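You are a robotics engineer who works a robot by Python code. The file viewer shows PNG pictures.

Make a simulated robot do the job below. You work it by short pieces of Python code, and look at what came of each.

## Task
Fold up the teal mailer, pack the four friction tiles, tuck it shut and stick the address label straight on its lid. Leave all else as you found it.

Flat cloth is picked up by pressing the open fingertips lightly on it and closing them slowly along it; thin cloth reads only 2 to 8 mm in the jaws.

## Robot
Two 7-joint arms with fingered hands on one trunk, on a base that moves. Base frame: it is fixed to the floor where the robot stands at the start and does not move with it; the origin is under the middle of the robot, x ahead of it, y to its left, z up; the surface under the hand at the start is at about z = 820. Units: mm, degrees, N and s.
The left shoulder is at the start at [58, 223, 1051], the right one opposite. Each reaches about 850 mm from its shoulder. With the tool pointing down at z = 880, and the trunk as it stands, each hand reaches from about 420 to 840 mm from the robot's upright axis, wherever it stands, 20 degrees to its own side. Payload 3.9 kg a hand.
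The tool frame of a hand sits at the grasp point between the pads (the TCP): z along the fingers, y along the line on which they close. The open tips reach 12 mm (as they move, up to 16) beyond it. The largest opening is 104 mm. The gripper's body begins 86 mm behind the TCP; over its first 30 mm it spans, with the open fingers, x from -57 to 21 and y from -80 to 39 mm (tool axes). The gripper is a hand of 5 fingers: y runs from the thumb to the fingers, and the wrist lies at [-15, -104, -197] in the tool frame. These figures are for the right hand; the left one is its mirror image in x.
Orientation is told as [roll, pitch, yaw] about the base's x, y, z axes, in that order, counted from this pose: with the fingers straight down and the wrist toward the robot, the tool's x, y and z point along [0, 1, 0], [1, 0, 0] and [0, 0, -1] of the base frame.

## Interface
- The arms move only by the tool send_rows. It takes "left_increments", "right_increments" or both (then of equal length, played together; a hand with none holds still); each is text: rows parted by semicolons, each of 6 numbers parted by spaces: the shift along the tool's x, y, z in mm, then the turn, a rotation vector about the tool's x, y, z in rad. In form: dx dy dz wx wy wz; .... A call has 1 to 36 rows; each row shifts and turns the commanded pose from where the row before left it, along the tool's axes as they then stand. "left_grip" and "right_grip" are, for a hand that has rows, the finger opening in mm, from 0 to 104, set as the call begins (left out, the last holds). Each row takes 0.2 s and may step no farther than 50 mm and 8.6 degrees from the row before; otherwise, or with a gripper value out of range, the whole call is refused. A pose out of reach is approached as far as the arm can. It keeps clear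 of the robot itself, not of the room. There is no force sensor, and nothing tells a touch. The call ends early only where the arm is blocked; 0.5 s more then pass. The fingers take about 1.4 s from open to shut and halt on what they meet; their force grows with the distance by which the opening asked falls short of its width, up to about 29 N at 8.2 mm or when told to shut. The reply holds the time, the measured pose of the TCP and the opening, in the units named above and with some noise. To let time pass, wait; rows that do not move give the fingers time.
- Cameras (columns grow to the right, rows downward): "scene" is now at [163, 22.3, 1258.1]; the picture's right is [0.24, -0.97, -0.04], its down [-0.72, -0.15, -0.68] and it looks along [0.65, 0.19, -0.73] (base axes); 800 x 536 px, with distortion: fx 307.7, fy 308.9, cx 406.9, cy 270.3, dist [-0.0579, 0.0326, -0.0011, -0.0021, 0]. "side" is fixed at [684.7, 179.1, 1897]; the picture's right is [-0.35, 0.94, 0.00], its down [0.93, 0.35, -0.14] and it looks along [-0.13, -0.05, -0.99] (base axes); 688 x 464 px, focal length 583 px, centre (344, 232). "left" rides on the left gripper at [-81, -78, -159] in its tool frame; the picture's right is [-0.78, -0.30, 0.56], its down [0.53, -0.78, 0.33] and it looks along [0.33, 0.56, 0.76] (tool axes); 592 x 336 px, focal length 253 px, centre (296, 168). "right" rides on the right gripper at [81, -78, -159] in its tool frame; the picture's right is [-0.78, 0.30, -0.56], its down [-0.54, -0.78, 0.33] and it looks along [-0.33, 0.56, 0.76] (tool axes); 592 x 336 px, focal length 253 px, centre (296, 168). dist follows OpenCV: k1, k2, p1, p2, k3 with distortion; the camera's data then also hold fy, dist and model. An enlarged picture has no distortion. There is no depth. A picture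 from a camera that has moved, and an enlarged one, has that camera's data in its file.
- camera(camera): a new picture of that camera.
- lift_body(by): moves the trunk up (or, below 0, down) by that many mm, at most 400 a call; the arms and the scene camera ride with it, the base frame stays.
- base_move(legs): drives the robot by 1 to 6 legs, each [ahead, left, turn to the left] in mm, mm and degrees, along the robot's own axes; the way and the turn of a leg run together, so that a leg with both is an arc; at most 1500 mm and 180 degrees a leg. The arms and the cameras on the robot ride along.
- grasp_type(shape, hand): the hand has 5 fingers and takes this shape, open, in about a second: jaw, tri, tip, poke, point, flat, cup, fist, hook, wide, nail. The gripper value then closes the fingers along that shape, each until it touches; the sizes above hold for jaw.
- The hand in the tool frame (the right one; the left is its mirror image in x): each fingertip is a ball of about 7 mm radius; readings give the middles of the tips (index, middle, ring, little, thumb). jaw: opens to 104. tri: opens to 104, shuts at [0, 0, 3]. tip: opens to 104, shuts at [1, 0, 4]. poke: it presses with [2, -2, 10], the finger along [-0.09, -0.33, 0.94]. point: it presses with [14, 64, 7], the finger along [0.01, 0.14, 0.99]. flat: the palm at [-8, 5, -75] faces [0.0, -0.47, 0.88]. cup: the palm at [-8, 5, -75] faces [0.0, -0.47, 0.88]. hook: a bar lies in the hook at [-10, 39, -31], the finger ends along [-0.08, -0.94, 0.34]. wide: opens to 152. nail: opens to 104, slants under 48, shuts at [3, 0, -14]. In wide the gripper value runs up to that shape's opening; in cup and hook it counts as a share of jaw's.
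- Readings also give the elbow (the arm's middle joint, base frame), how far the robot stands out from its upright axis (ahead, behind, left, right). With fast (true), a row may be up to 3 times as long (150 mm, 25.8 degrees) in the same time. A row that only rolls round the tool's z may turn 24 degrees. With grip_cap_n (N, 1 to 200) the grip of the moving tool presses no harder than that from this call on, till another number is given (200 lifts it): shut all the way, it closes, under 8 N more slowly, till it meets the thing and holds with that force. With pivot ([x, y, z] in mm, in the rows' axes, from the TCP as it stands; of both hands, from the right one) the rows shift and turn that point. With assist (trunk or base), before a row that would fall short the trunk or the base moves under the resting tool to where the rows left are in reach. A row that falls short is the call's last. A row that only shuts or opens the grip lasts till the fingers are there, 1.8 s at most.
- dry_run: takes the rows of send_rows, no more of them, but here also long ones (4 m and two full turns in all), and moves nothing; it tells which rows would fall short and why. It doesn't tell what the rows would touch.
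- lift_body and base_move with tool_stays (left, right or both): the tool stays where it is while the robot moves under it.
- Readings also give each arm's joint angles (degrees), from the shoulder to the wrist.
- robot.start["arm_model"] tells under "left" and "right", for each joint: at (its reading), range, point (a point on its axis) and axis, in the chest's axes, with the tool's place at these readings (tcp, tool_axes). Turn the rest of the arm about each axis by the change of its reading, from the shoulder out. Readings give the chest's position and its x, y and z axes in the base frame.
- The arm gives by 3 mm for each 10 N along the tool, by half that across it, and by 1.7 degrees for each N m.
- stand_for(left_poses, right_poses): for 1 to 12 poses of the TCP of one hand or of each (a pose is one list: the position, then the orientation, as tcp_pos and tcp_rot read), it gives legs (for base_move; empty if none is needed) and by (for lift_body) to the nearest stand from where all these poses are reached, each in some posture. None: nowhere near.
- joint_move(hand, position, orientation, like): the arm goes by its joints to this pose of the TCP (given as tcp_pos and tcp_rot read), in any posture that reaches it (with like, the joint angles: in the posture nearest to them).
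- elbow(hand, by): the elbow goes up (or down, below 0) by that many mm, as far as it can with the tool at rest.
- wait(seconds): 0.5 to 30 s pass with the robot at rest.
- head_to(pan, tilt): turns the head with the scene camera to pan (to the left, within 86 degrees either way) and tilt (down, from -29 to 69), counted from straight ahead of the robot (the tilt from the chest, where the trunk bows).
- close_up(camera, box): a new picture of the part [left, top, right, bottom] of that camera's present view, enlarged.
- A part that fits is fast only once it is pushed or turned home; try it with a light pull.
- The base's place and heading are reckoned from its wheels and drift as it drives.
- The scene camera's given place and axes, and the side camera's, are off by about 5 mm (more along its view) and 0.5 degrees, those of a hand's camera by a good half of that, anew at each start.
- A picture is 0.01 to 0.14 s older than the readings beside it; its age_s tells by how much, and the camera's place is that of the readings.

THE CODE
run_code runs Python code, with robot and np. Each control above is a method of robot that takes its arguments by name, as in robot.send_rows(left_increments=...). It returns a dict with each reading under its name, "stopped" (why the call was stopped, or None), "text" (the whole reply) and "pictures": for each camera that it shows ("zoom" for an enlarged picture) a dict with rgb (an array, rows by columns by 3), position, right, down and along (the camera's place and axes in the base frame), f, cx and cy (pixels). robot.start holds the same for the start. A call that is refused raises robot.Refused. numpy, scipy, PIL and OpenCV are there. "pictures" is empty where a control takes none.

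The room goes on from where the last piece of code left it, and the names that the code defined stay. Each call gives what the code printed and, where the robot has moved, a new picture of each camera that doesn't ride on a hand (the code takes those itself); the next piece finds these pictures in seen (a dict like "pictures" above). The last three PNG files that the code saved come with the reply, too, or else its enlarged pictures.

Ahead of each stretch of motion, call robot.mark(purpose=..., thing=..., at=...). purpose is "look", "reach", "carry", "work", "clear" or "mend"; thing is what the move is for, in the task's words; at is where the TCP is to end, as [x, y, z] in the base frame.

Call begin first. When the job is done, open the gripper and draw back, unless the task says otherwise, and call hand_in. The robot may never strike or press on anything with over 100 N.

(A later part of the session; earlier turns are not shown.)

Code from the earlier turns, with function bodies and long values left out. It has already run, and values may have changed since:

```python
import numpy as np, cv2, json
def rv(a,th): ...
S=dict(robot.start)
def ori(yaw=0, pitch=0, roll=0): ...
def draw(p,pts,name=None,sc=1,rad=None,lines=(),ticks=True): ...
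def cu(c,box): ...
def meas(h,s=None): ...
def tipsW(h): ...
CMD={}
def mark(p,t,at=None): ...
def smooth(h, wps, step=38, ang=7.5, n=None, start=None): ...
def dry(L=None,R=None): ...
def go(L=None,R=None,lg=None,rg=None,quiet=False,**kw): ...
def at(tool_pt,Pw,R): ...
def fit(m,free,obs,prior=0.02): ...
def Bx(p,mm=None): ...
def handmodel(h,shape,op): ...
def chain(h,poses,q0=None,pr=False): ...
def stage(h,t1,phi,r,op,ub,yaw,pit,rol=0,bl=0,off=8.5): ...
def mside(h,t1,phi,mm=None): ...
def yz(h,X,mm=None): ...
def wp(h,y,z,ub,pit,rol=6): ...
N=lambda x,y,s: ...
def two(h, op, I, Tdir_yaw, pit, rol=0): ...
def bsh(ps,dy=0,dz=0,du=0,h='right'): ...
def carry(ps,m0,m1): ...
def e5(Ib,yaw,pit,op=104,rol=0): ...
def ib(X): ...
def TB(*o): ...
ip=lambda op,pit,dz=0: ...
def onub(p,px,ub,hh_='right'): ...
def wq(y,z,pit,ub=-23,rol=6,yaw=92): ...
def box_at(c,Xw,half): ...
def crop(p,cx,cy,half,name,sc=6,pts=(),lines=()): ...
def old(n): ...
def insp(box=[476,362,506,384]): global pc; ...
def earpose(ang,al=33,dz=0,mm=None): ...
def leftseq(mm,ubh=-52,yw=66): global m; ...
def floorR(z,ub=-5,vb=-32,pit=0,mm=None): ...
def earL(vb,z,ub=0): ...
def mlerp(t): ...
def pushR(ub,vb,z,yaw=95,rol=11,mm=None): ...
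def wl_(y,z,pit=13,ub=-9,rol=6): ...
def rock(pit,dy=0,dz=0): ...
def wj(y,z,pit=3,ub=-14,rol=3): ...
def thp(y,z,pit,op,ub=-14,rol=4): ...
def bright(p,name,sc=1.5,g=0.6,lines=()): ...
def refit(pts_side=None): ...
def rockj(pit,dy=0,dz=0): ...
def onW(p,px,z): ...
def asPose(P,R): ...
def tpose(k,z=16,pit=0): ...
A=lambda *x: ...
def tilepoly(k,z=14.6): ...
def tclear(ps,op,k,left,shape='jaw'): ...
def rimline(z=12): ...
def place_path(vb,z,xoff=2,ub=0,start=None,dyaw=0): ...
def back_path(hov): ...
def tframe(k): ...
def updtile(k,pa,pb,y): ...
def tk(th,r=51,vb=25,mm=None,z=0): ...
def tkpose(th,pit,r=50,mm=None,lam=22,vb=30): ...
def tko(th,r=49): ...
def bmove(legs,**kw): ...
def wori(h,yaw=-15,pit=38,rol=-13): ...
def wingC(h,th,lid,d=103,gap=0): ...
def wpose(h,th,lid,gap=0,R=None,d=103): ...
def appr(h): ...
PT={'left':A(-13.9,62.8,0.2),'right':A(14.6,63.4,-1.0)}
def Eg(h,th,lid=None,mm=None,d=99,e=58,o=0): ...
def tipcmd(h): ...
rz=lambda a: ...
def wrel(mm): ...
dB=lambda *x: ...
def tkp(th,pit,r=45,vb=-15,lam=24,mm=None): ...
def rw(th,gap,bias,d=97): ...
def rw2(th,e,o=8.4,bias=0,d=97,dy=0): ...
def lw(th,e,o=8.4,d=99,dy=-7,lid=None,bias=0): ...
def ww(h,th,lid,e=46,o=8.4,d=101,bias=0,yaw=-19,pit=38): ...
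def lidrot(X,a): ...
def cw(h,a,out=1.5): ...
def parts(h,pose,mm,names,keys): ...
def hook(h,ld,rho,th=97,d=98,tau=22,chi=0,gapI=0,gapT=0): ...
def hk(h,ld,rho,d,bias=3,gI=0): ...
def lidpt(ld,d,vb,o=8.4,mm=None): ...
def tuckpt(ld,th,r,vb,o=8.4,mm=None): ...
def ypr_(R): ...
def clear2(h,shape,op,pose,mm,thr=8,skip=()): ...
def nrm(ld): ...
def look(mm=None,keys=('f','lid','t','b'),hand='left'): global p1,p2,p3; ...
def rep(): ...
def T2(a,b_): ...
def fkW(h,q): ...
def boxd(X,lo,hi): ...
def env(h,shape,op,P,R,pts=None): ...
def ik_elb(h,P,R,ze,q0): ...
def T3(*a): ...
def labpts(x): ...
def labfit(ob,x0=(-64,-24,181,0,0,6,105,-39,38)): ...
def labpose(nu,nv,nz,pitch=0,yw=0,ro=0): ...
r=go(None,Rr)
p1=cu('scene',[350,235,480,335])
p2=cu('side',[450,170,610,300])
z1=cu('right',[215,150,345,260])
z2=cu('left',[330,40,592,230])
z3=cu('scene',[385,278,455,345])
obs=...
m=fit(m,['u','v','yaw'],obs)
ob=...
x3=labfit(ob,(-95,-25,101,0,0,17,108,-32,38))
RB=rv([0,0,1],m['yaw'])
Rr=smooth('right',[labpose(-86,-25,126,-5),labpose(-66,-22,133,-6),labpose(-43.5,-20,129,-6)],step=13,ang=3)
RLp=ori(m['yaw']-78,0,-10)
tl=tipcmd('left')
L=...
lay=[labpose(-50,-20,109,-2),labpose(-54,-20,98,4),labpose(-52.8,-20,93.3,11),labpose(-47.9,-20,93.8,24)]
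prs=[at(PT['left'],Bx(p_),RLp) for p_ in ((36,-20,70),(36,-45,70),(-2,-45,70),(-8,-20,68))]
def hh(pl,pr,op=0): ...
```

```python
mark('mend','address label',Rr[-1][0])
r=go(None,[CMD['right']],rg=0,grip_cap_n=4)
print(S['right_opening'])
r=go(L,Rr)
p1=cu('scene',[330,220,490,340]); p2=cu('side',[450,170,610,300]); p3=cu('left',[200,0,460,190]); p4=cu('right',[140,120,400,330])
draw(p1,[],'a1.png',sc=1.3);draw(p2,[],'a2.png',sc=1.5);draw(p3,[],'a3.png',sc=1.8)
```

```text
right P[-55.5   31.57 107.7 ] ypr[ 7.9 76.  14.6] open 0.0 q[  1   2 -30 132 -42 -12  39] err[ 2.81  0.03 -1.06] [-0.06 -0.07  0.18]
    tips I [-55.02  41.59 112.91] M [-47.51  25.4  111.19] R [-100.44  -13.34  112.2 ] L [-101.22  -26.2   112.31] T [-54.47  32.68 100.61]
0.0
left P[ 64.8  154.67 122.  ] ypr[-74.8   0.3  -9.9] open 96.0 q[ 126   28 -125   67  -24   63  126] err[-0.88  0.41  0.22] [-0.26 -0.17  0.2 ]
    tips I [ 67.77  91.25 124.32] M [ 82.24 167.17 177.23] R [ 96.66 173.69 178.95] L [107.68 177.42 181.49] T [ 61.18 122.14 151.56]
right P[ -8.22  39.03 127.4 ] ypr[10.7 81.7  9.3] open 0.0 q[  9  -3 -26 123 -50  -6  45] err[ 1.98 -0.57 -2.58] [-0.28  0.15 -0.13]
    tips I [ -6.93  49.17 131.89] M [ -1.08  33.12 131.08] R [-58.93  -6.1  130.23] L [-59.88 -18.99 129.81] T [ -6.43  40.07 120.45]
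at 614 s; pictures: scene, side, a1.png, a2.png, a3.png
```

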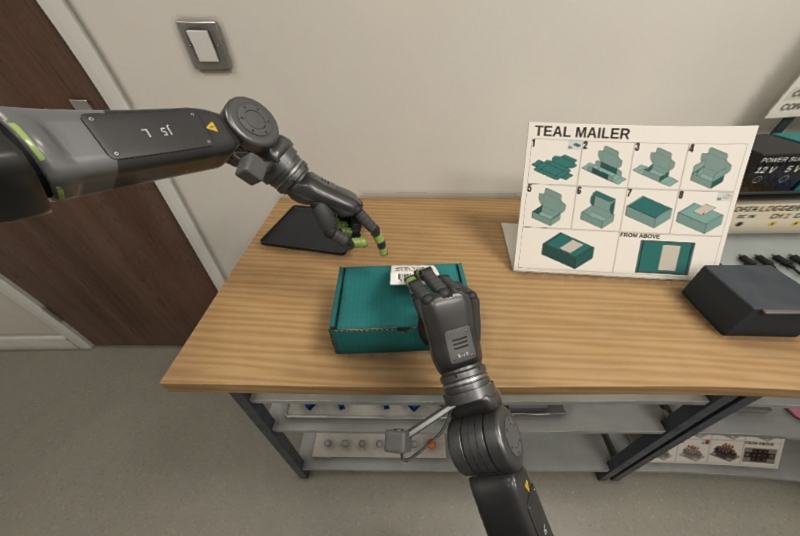

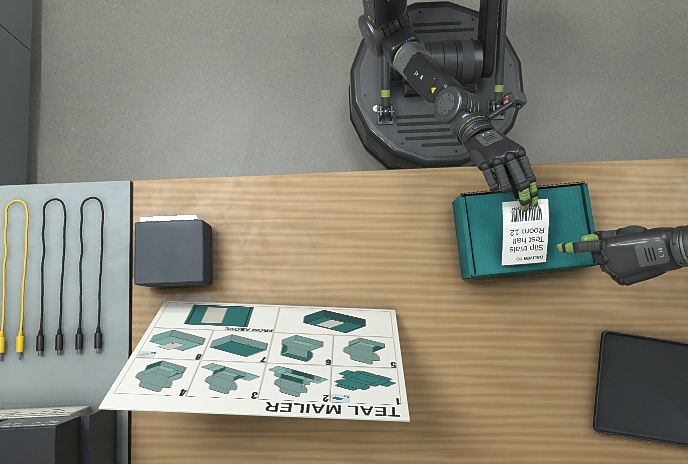

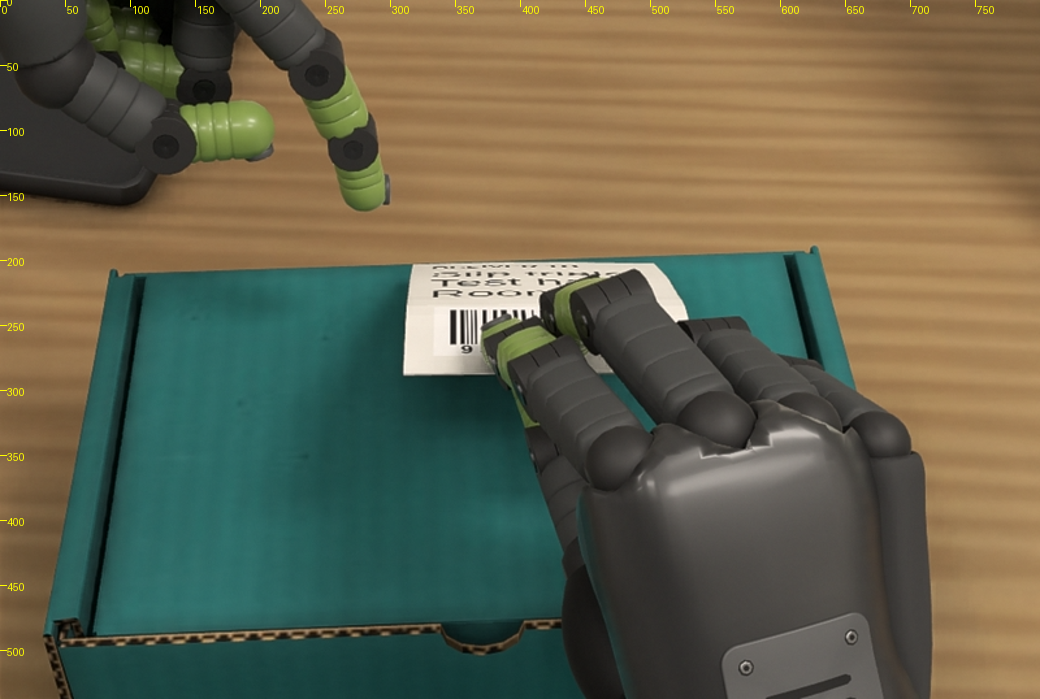

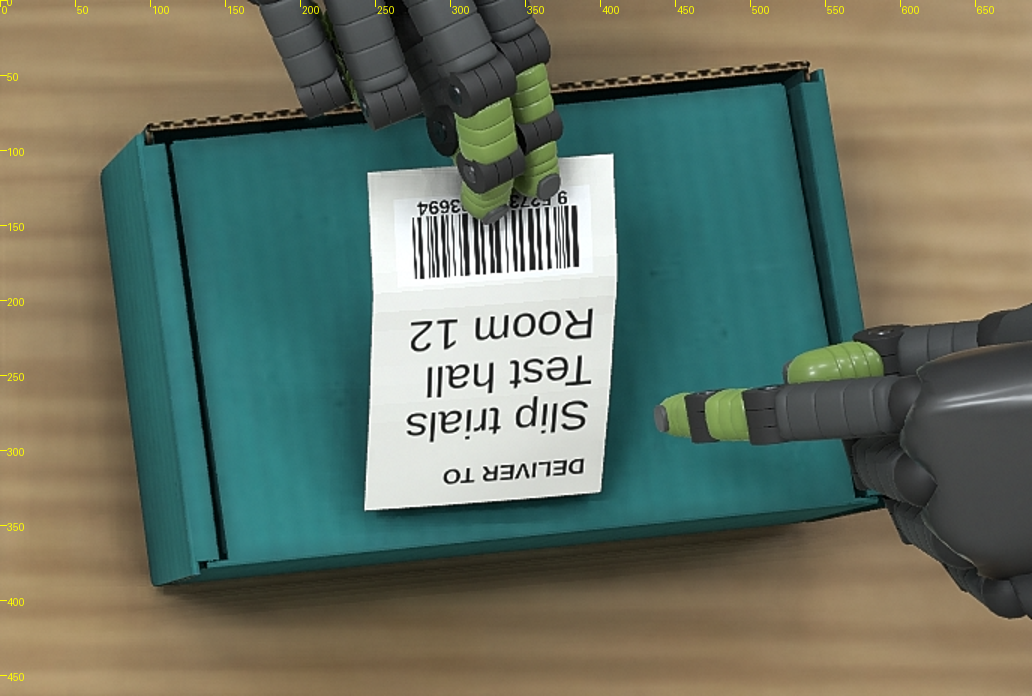

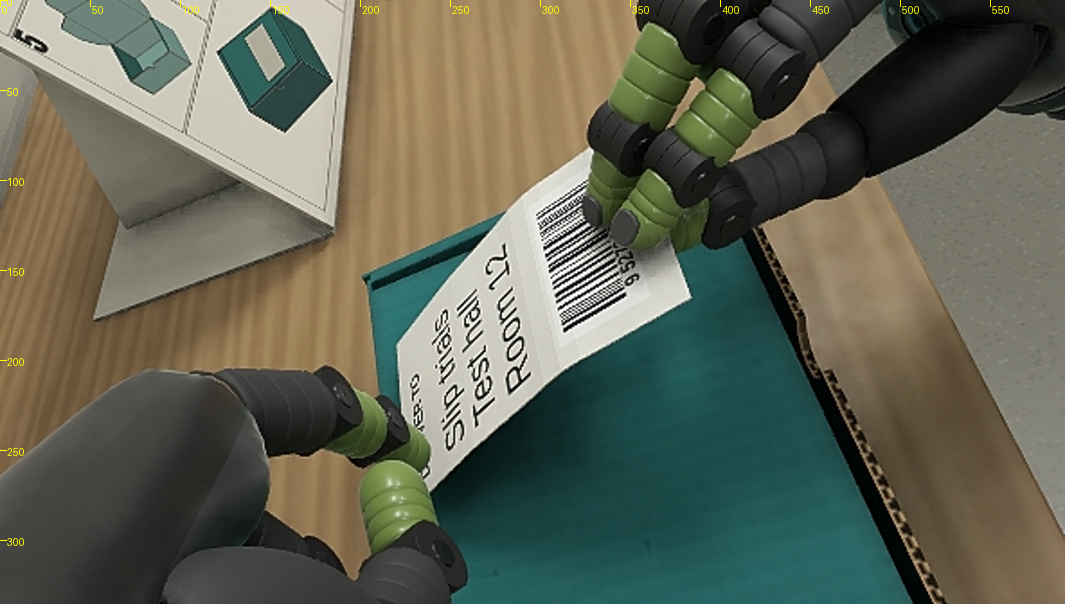

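```python
ob=[('FL',p2,(601,492),1.5),('FR',p2,(365,510),1.5),('NL',p2,(613,154),1.5),('NR',p2,(368,172),1.5),('CL',p2,(617,275),1.5),('CR',p2,(373,293),1.5),
('FR',p3,(397,346),1.8),('NL',p3,(691,297),1.8),('CL',p3,(562,369),1.8),('CR',p3,(524,193),1.8),('NL',p1,(404,375),1.3),('FL',p1,(413,264),1.3),('FR',p1,(655,264),1.3)]
x2=labfit(ob,(-44,-20,129,0,0,16,99,-51,38)); print({k:ib(v) for k,v in labpts(x2).items()})
print([ib(onW(p2,np.array(a)/1.5,z)) for a,z in [((227,559),69),((857,496),69),((174,143),66),((785,84),66)]])
print('thumb',ib(tipsW('right')[4]),'TCP',ib(meas('right')[0]),'cmd',ib(CMD['right'][0]))
```

```text
u v z yaw roll a1 fx fz hw [-43.2 -20.  128.7  -1.2   1.5  13.5 100.8 -49.8  37.8] res [0.7 0.4 0.7 0.6 0.4 0.3 0.6 0.5 0.4 0.2 0.9 0.7 1.3]
{'NL': array([-42.3,  17.8, 129.7]), 'NR': array([-44. , -57.7, 127.7]), 'CL': array([ -6.4,  17.2, 121.1]), 'CR': array([ -8. , -58.3, 119. ]), 'FL': array([58.5, 16.9, 80. ]), 'FR': array([ 56.9, -58.5,  78. ])}
[array([  68. , -102.2,   69. ]), array([ 66.7, 104.3,  69. ]), array([ -70.4, -101.9,   66. ]), array([-71.5, 102.7,  66. ])]
thumb [-37.6 -18.  120.4] TCP [-39.5 -18.9 127.4] cmd [-41.4 -18.3 130. ]
at 614 s; pictures: none, as the robot has not moved
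```

```python
N0=Bx(x2[:3]); Rl0=RB@rv([0,0,1],x2[3]-0.3)@rv([1,0,0],x2[4]); C0=(CMD['right'][0].copy(),CMD['right'][1].copy())
Rr=[labpose(u_,-20,z_,p_) for u_,z_,p_ in ((-44.5,127,0),(-45.6,123.5,0),(-46.3,119,0.8),(-49.5,110,4.5),(-53.5,100,10),(-53.3,94.5,16.5),(-51,93.4,23),(-48.8,93.6,28.5),(-47.9,93.9,31))]
L=smooth('left',[at(PT['left'],Bx([38,4,118]),RLp),at(PT['left'],Bx([37,-20,98]),RLp)],n=len(Rr))
for a,b_ in zip(L,Rr): print(ib(a[0]+a[1]@PT['left']),ib(b_[0]),clear2('right','tri',0,b_,m,thr=12),env('right','tri',0,*b_)['table'],hh(a,b_))
txt=dry(L,Rr); print(txt[:60])
if txt.startswith('every'):
    mark('carry','address label',Rr[-1][0]); r=go(L,Rr)
    p1=cu('scene',[350,235,480,335]); p2=cu('side',[450,170,610,300]); p3=cu('left',[200,40,460,230]); p4=cu('right',[140,120,400,330])
    draw(p1,[],'a1.png',sc=1.3);draw(p2,[],'a2.png',sc=1.5);draw(p3,[],'a3.png',sc=1.8)
```

```text
[ 39.6  24.  123.6] [-42.8 -18.2 128.2]  wrist55 I-I 74
[ 39.   17.  122.3] [-43.9 -18.2 124.7]  wrist53 I-I 72
[ 38.4  10.4 120.4] [-44.6 -18.2 120.2]  wrist52 I-I 70
[ 38.    4.2 118.1] [-47.7 -18.2 111.1]  wrist57 I-M 69
[ 37.7  -1.6 115.2] [-51.6 -18.2 100.9] f:T11 wrist64 I-M 71
[ 37.4  -7.2 111.3] [-51.3 -18.2  95.2] f:T8 lid:T10 t:T10 wrist73 I-M 69
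[ 37.2 -12.5 106.6] [-49.  -18.2  93.9] f:T9 lid:T9 t:T11 T77 I-M 64
[ 37.1 -17.4 101.2] [-46.7 -18.2  93.9] lid:T10 T77 I-M 60
[ 37. -20.  98.] [-45.8 -18.2  94.1] lid:T10 T78 I-M 59
every row is in reach
left fingertips at the last pose, as n
left P[ 65.31 106.08  94.8 ] ypr[-74.8   0.2 -10. ] open 96.0 q[ 123   22 -124   68  -24   57  129] err[ 0.11 -0.1  -0.98] [-0.19 -0.05  0.2 ]
    tips I [68.29 42.65 97.04] M [ 82.86 118.51 150.01] R [ 97.29 125.03 151.71] L [108.32 128.76 154.23] T [ 61.75  73.51 124.33]
right P[-13.95  39.06  93.5 ] ypr[ 7.4 51.  14.9] open 0.0 q[ 28  13 -40 133 -19 -58  42] err[ 0.64 -0.38 -0.57] [-0.17 -0.13  0.06]
    tips I [-10.98  49.77  96.43] M [-6.24 33.22 93.06] R [-53.6   -6.81 123.68] L [-54.57 -19.83 123.89] T [-16.    39.77  86.58]
at 617 s; pictures: scene, side, a1.png, a2.png, a3.png
```

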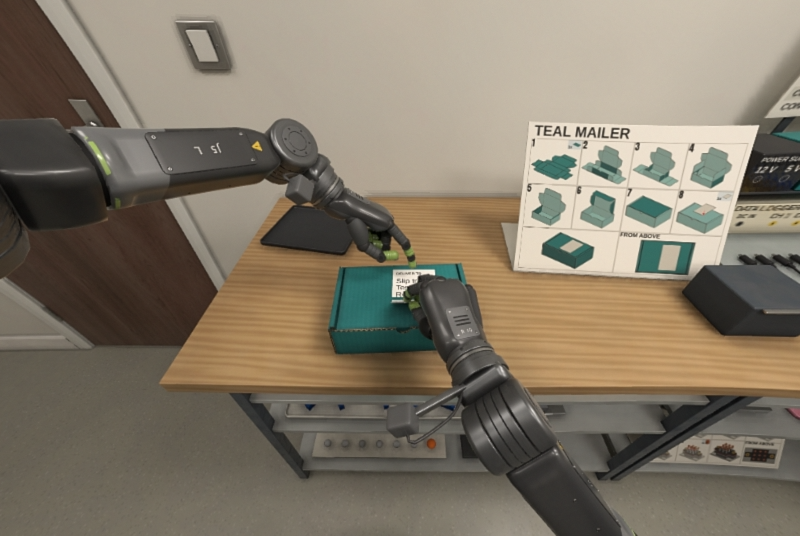

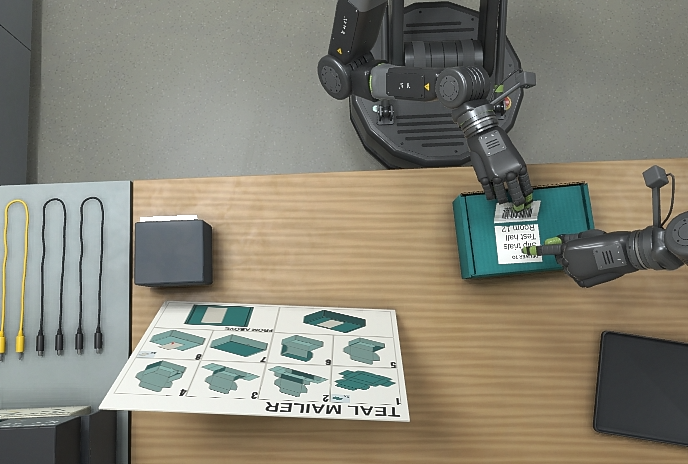

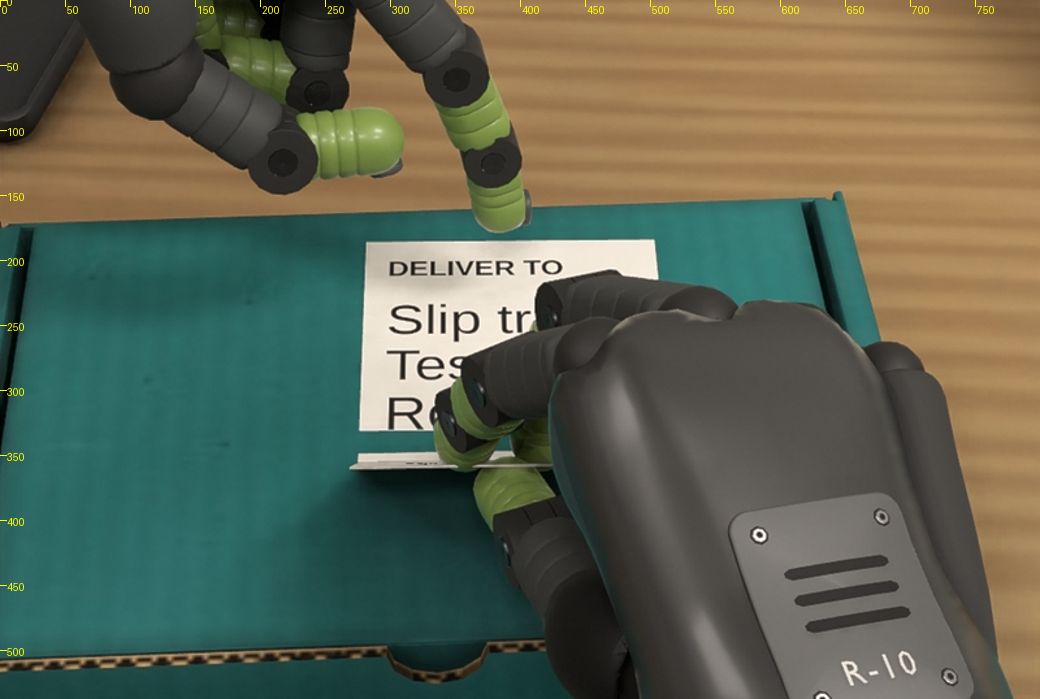

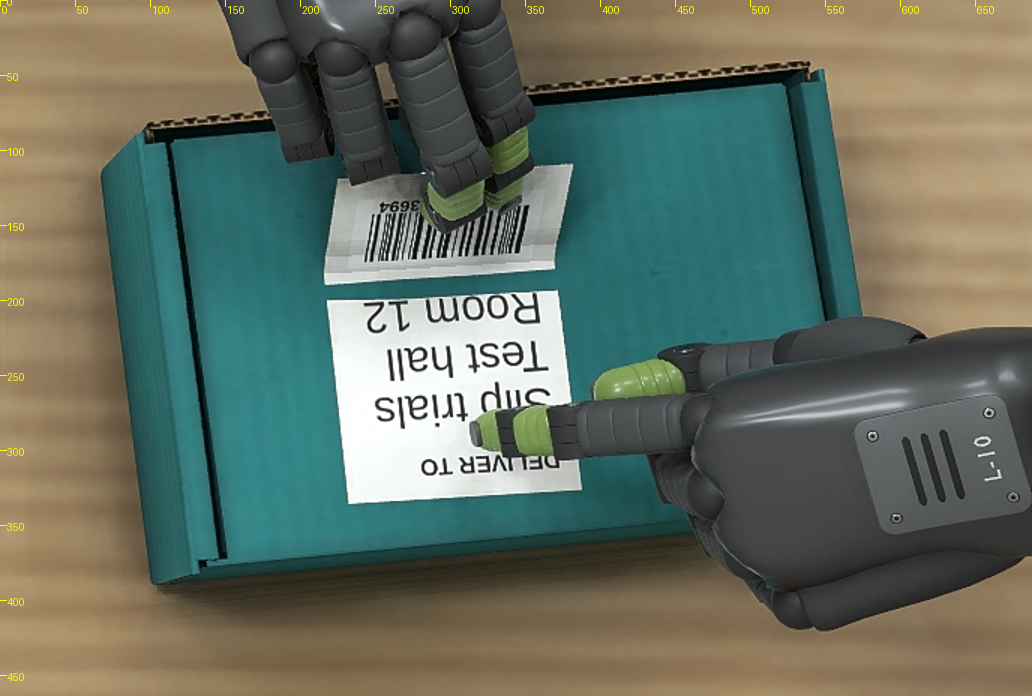

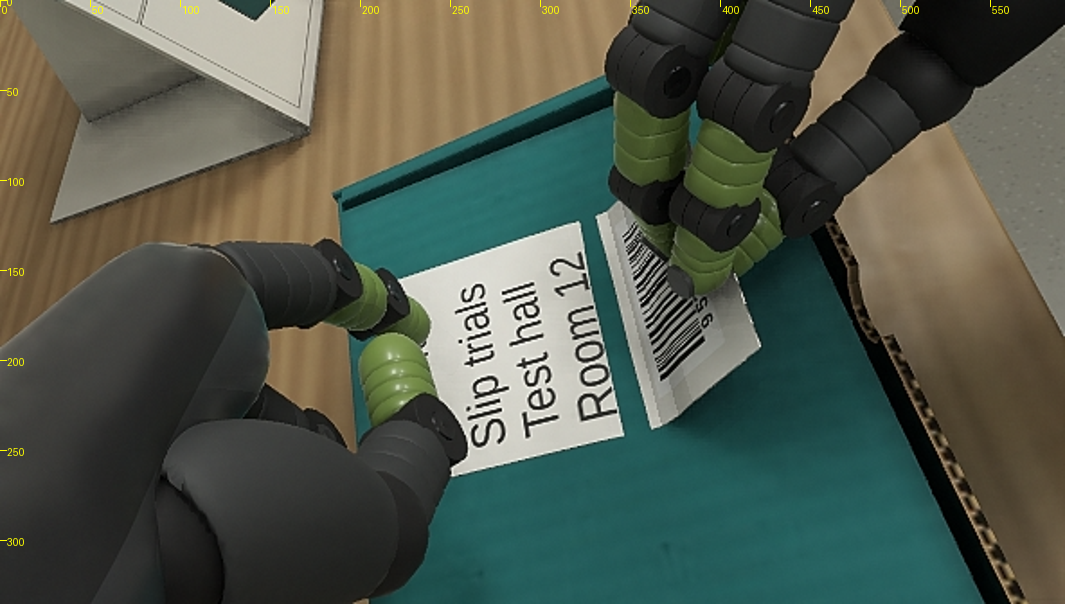

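```python
def zs(ub): return 69.9+(ub-55)*0.03
def onLid(p,px,s_):
    z=69
    for _ in range(3): X=ib(onW(p,np.array(px)/s_,z)); z=zs(X[0])
    return X
a=[onLid(p2,px,1.5) for px in ((348,504),(582,490),(327,300),(557,291))]; print(a)
print('far edge yaw',np.degrees(np.arctan2(a[0][0]-a[1][0],a[1][1]-a[0][1])),'right edge',np.degrees(np.arctan2(a[0][1]-a[2][1],a[0][0]-a[2][0])),'left edge',np.degrees(np.arctan2(a[1][1]-a[3][1],a[1][0]-a[3][0])))
b_=[onLid(p1,px,1.3) for px in ((655,240),(367,242),(360,431),(800,201),(33,228))]; print(b_)
print('scene far edge',np.degrees(np.arctan2(b_[0][0]-b_[1][0],b_[1][1]-b_[0][1])),'lid back',np.degrees(np.arctan2(b_[3][0]-b_[4][0],b_[4][1]-b_[3][1])))
bright(p4,'a1.png',sc=1.6,g=0.7); zz=cu('left',[330,100,400,190]); bright(zz,'a2.png',sc=2,g=1)
```

```text
[array([ 54. , -61.1,  69.9]), array([56.5, 15.2, 69.9]), array([-13.3, -58.7,  67.9]), array([-9.3, 16.9, 68. ])]
far edge yaw -1.8766477393999628 right edge -2.042371824722533 left edge -1.479956868984719
[array([ 54.7, -62.4,  69.9]), array([57.5, 13.6, 70. ]), array([-9.2, 15.8, 68. ]), array([  68.1, -103. ,   70.3]), array([ 67.1, 102.4,  70.3])]
scene far edge -2.109942848133256 lid back 0.27894511601722993
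at 617 s; pictures: a1.png, a2.png
```

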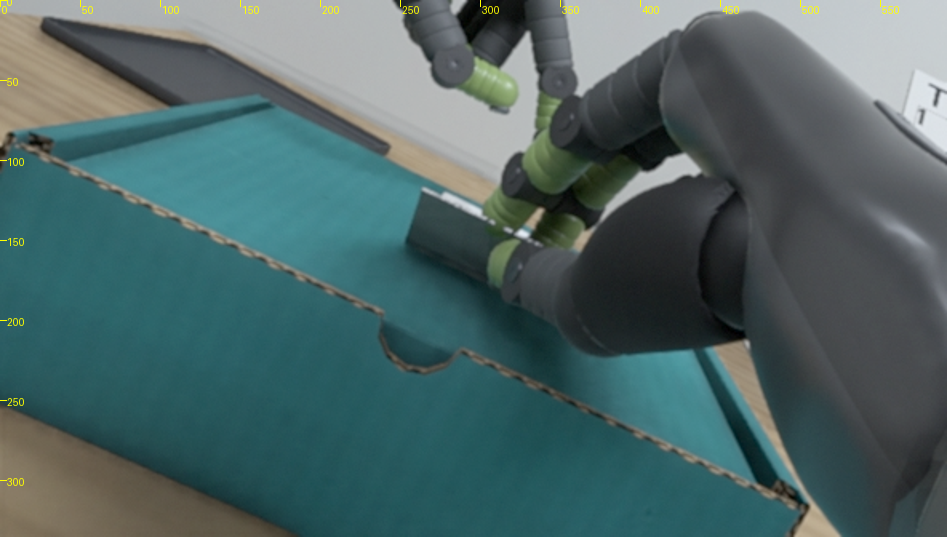

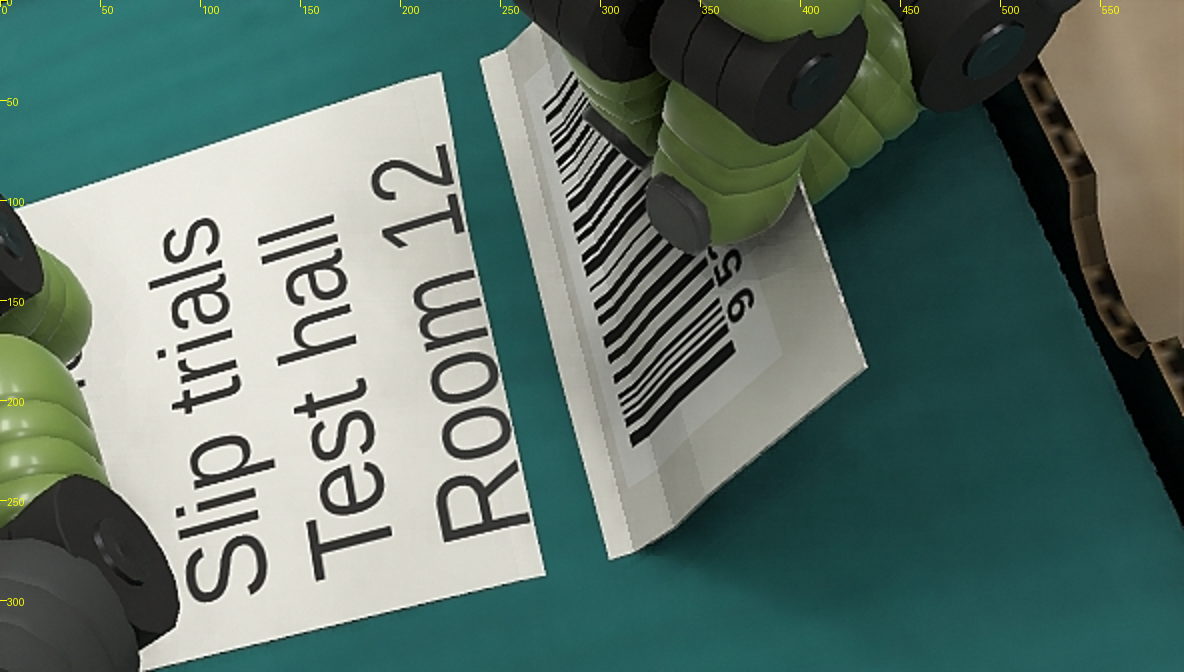

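```python
P0,R0=CMD['right']; c=Bx([-20,-21,68]); Rr=[]
for s_ in (0.35,0.8,1.0):
    D=rv([0,0,1],2.2*s_); Rr.append((c+D@(P0-c)+dB(0,1*s_,0.5*s_),D@R0))
mark('carry','address label',Rr[-1][0]); r=go(None,Rr)
p1=cu('scene',[350,235,480,335]); p2=cu('side',[450,170,610,300]); p3=cu('left',[200,40,460,230])
draw(p1,[],'a1.png',sc=1.3);draw(p2,[],'a2.png',sc=1.5)
```

```text
right P[-14.44  38.94  93.2 ] ypr[ 9.5 50.7 14.9] open 0.0 q[ 29  15 -40 133 -16 -57  43] err[ 0.25 -0.5  -1.37] [-0.21  0.16 -0.04]
    tips I [-11.63  48.97  96.69] M [-6.49 33.52 92.68] R [-52.22  -8.32 123.62] L [-52.71 -21.38 123.84] T [-16.55  39.56  86.29]
at 618 s; pictures: scene, side, a1.png, a2.png
```

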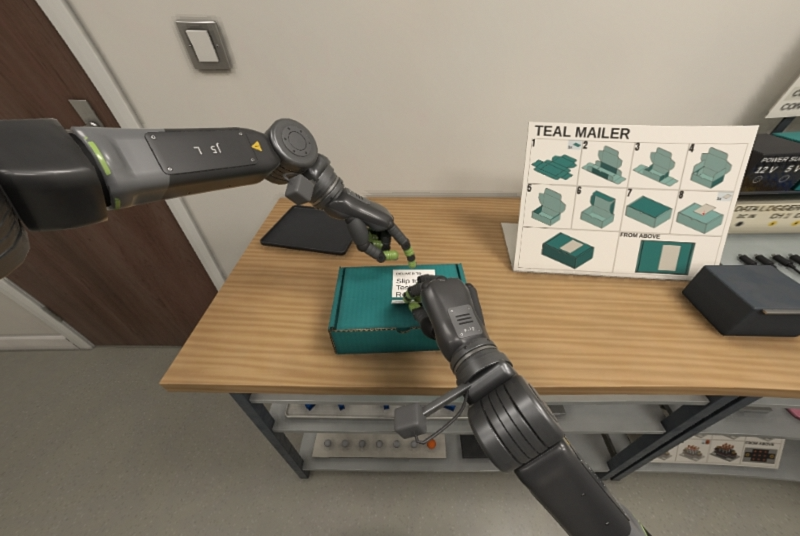

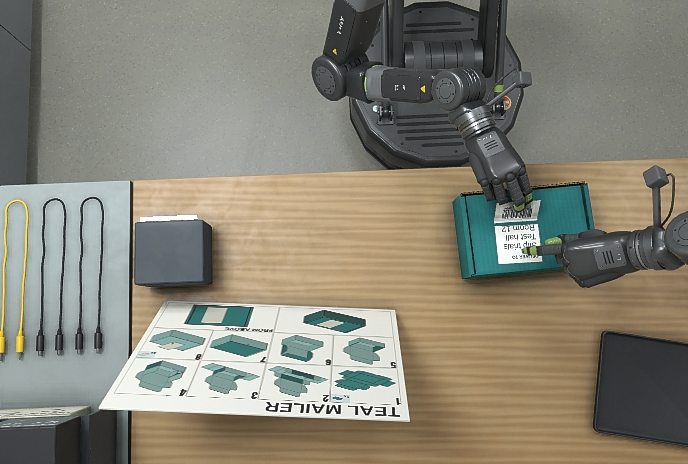

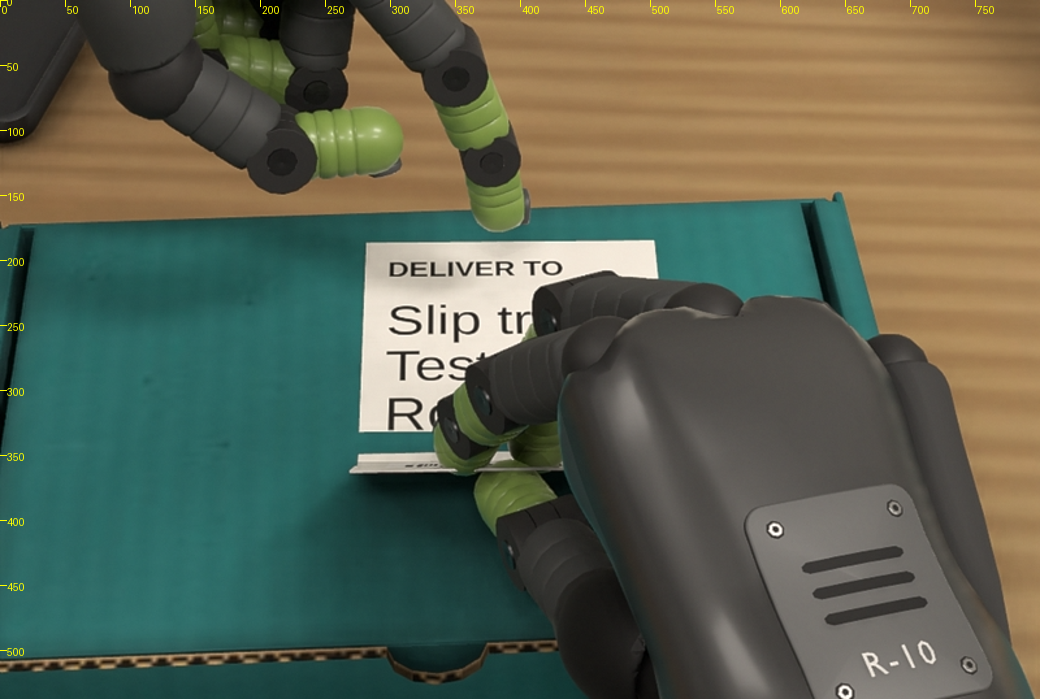

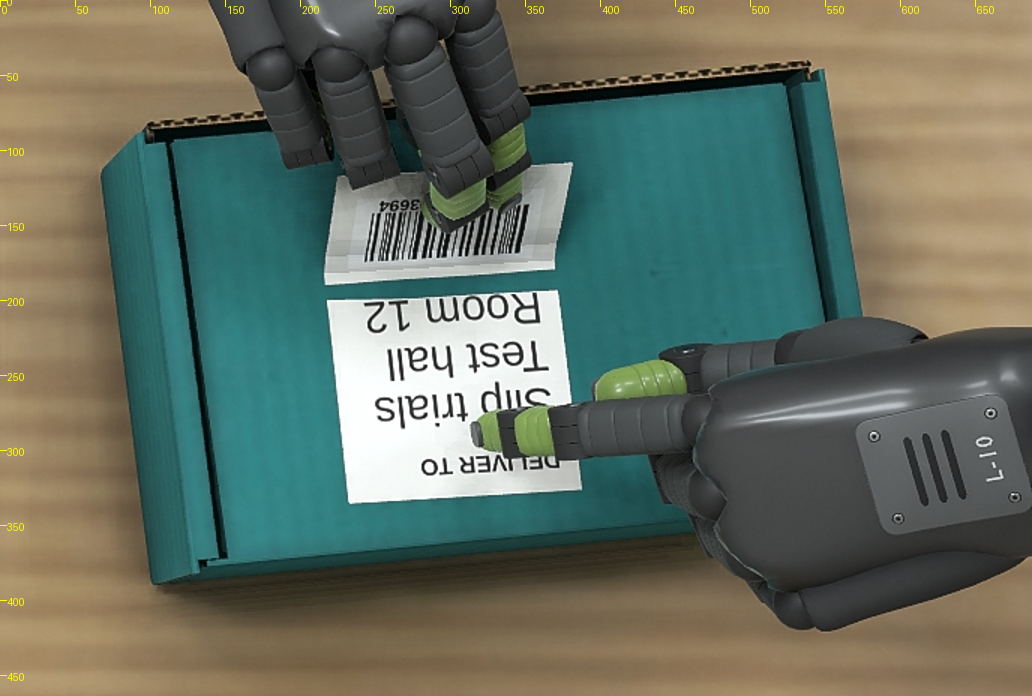

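```python
def lab(ub,col): return np.array([ub,-23+(55.3-ub)*0.033+25*col])
def zp(ub): return 68.3-(49-ub)*0.04
def dabs(spots,R_=None,hold=False,up=15.5,first_over=True):
    R_=RLp if R_ is None else R_; out=[]
    for i,sp in enumerate(spots):
        q=lab(*sp); z=zp(sp[0]); seq=([z+up] if (i or first_over) else [])+[z+6,z,z]+([] if (hold and i==len(spots)-1) else [z+11])
        out+=[at(PT['left'],Bx([q[0],q[1],zz_]),R_) for zz_ in seq]
    return out
L=[at(PT['left'],Bx([37,-32,92]),RLp)]+dabs([(37,-1),(37,0),(37,1),(-1,1),(-7,0)],hold=True)
print(len(L),min(float(hh(a,CMD['right']).split()[1]) for a in L))
txt=dry(L); print(txt[:60])
if txt.startswith('every'):
    mark('work','address label (press it on the lid)',L[-1][0]); r=go(L); print(ib(tipsW('left')[0]))
    p1=cu('scene',[350,235,480,335]); p2=cu('side',[450,170,610,300]); p3=cu('left',[200,40,460,230])
    draw(p1,[],'a1.png',sc=1.3);draw(p2,[],'a2.png',sc=1.5);draw(p3,[],'a3.png',sc=1.8)
```

```text
25 16.0
every row is in reach
left fingertips at the last pose, as n
left P[ 22.02 102.69  69.2 ] ypr[-74.6   1.5 -10. ] open 0.2 q[ 124   28 -125   82  -27   48  132] err[ 0.71 -0.24  5.36] [-1.45 -0.39  0.4 ]
    tips I [24.95 36.6  73.79] M [ 39.19 116.39 124.22] R [ 53.59 122.99 125.87] L [ 64.58 126.82 128.37] T [18.39 70.76 99.42]
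[ -6.5 -23.1  73.8]
at 623 s; pictures: scene, side, a1.png, a2.png, a3.png
```

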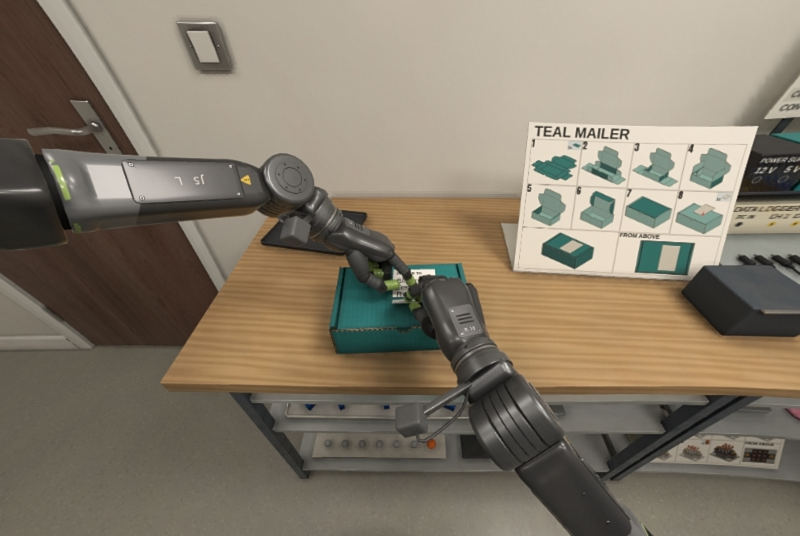

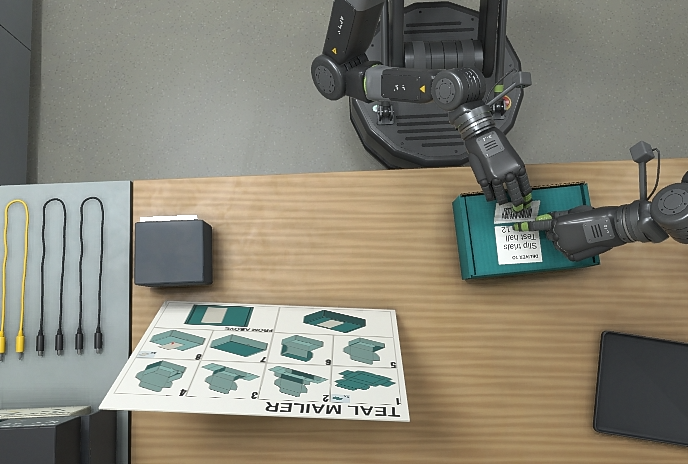

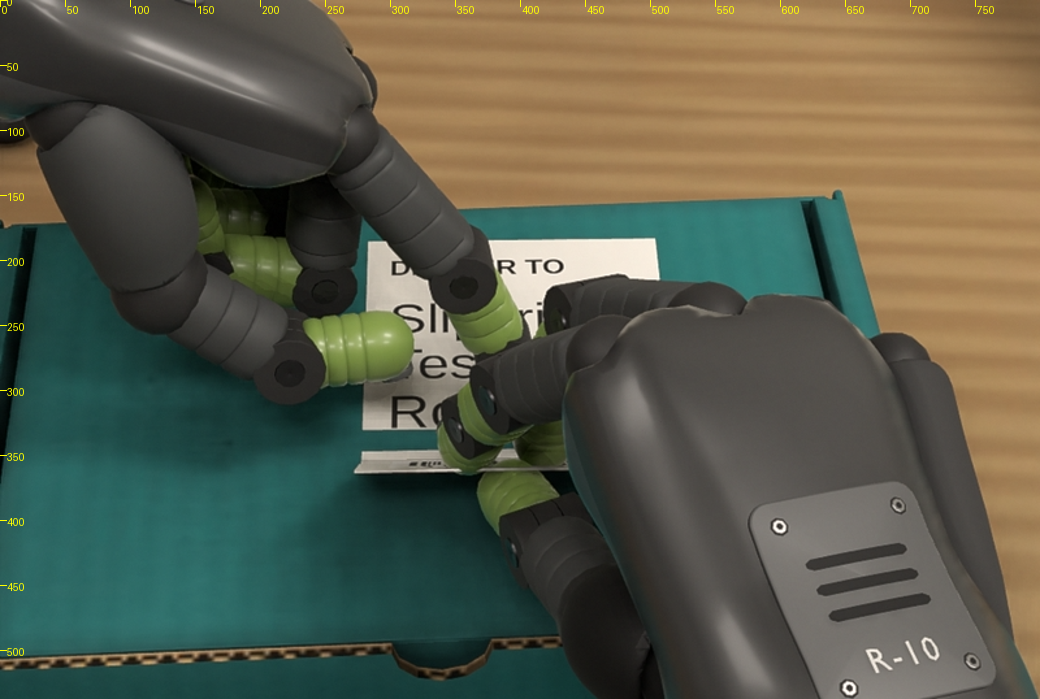

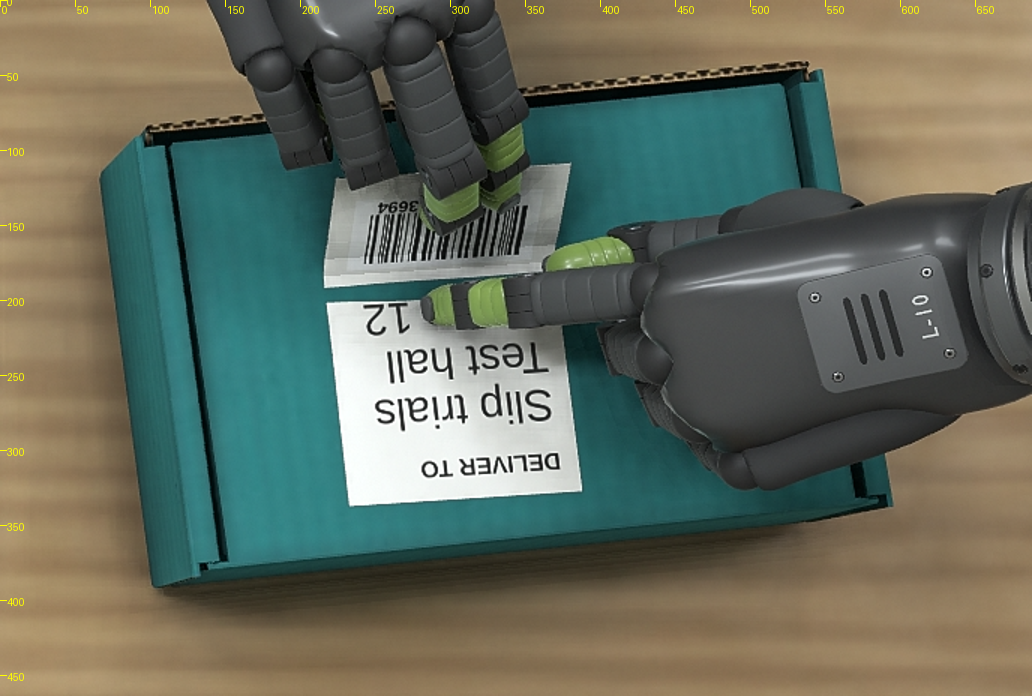

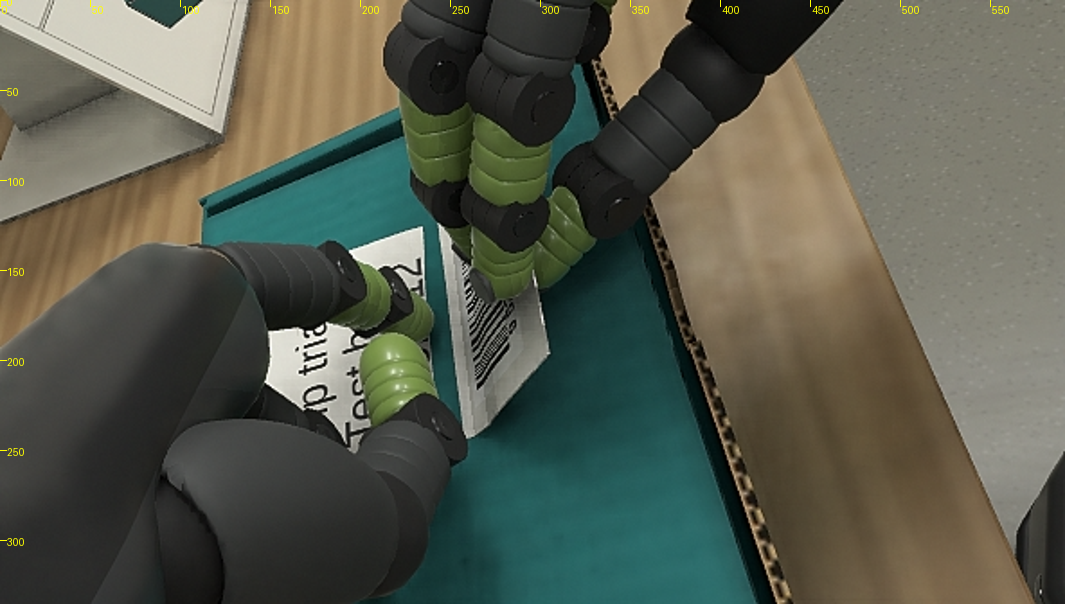

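```python
P0,R0=CMD['right']; TH=np.array([0,-13,2.5]); offT=np.array([0.5,-0.5,-1.0])
print('thumb now',ib(tipsW('right')[4]),'after opening',ib(P0+R0@TH+offT))
def thp(u_,z_,dp,v_=-18): 
    D=RB@rv([0,1,0],dp)@RB.T; return at(TH,Bx([u_,v_,z_])-offT,D@R0)
Rr=[thp(-50.8,83,1),thp(-52,81.3,5.5),thp(-53,79.8,10.5),thp(-53.8,78.8,15),thp(-54.2,78.5,17)]
for b_ in Rr: print(ib(b_[0]),clear2('right','tri',10,b_,m,thr=12),hh(meas('left'),b_,10))
txt=dry(None,Rr); print(txt[:60])
```

```text
thumb now [-47.  -18.8  85.1] after opening [-51.8 -18.8  82. ]
[-44.7 -17.4  95.5] lid:T8 I-M 15
[-45.  -17.4  93.2] lid:T6 t:T12 I-M 14
[-45.1 -17.4  91.1] f:T12 lid:T5 t:T11 I-M 13
[-45.1 -17.4  89.4] f:T12 lid:T4 t:T11 I-M 13
[-45.2 -17.4  88.7] f:T12 lid:T3 t:T10 I-M 12
every row is in reach
right fingertips at the last pose, as
at 623 s; pictures: scene, side
```

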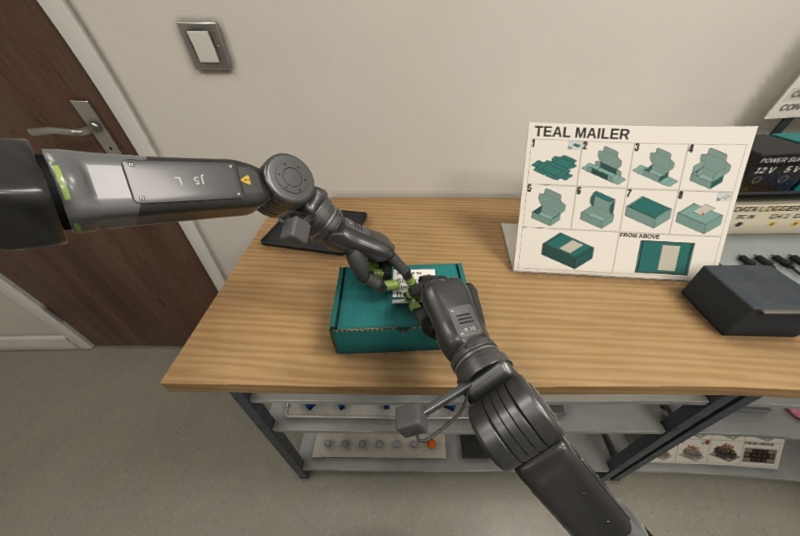

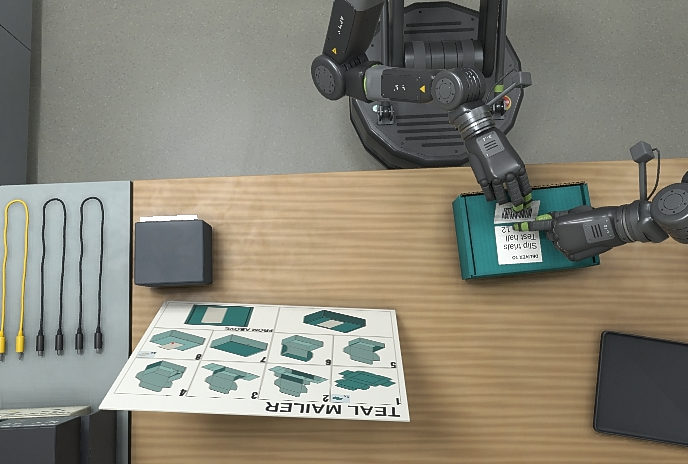

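```python
mark('clear','address label (peel the thumb off it)',Rr[-1][0]); r=go(None,Rr,rg=10)
print(ib(tipsW('right')[4]),ib(tipsW('left')[0]))
p1=cu('scene',[350,235,480,335]); p2=cu('side',[450,170,610,300]); p3=cu('left',[270,70,420,190]); p4=cu('right',[215,150,345,260])
bright(p4,'a1.png',sc=1.7,g=0.6);draw(p2,[],'a2.png',sc=1.5);draw(p3,[],'a3.png',sc=1.8)
```

```text
right P[-12.75  39.86  85.4 ] ypr[ 7.8 34.1 17.2] open 14.2 q[ 39  13 -38 132   1 -78  43] err[ 1.27 -0.37 -3.34] [-0.16 -0.15 -0.12]
    tips I [-3.59 51.2  90.76] M [ 1.91 34.34 86.63] R [-37.43  -4.89 122.1 ] L [-39.13 -18.43 123.38] T [-23.56  39.02  76.41]
[-54.8 -18.1  76.4] [ -6.7 -22.   72.8]
at 624 s; pictures: scene, side, a1.png, a2.png, a3.png
```

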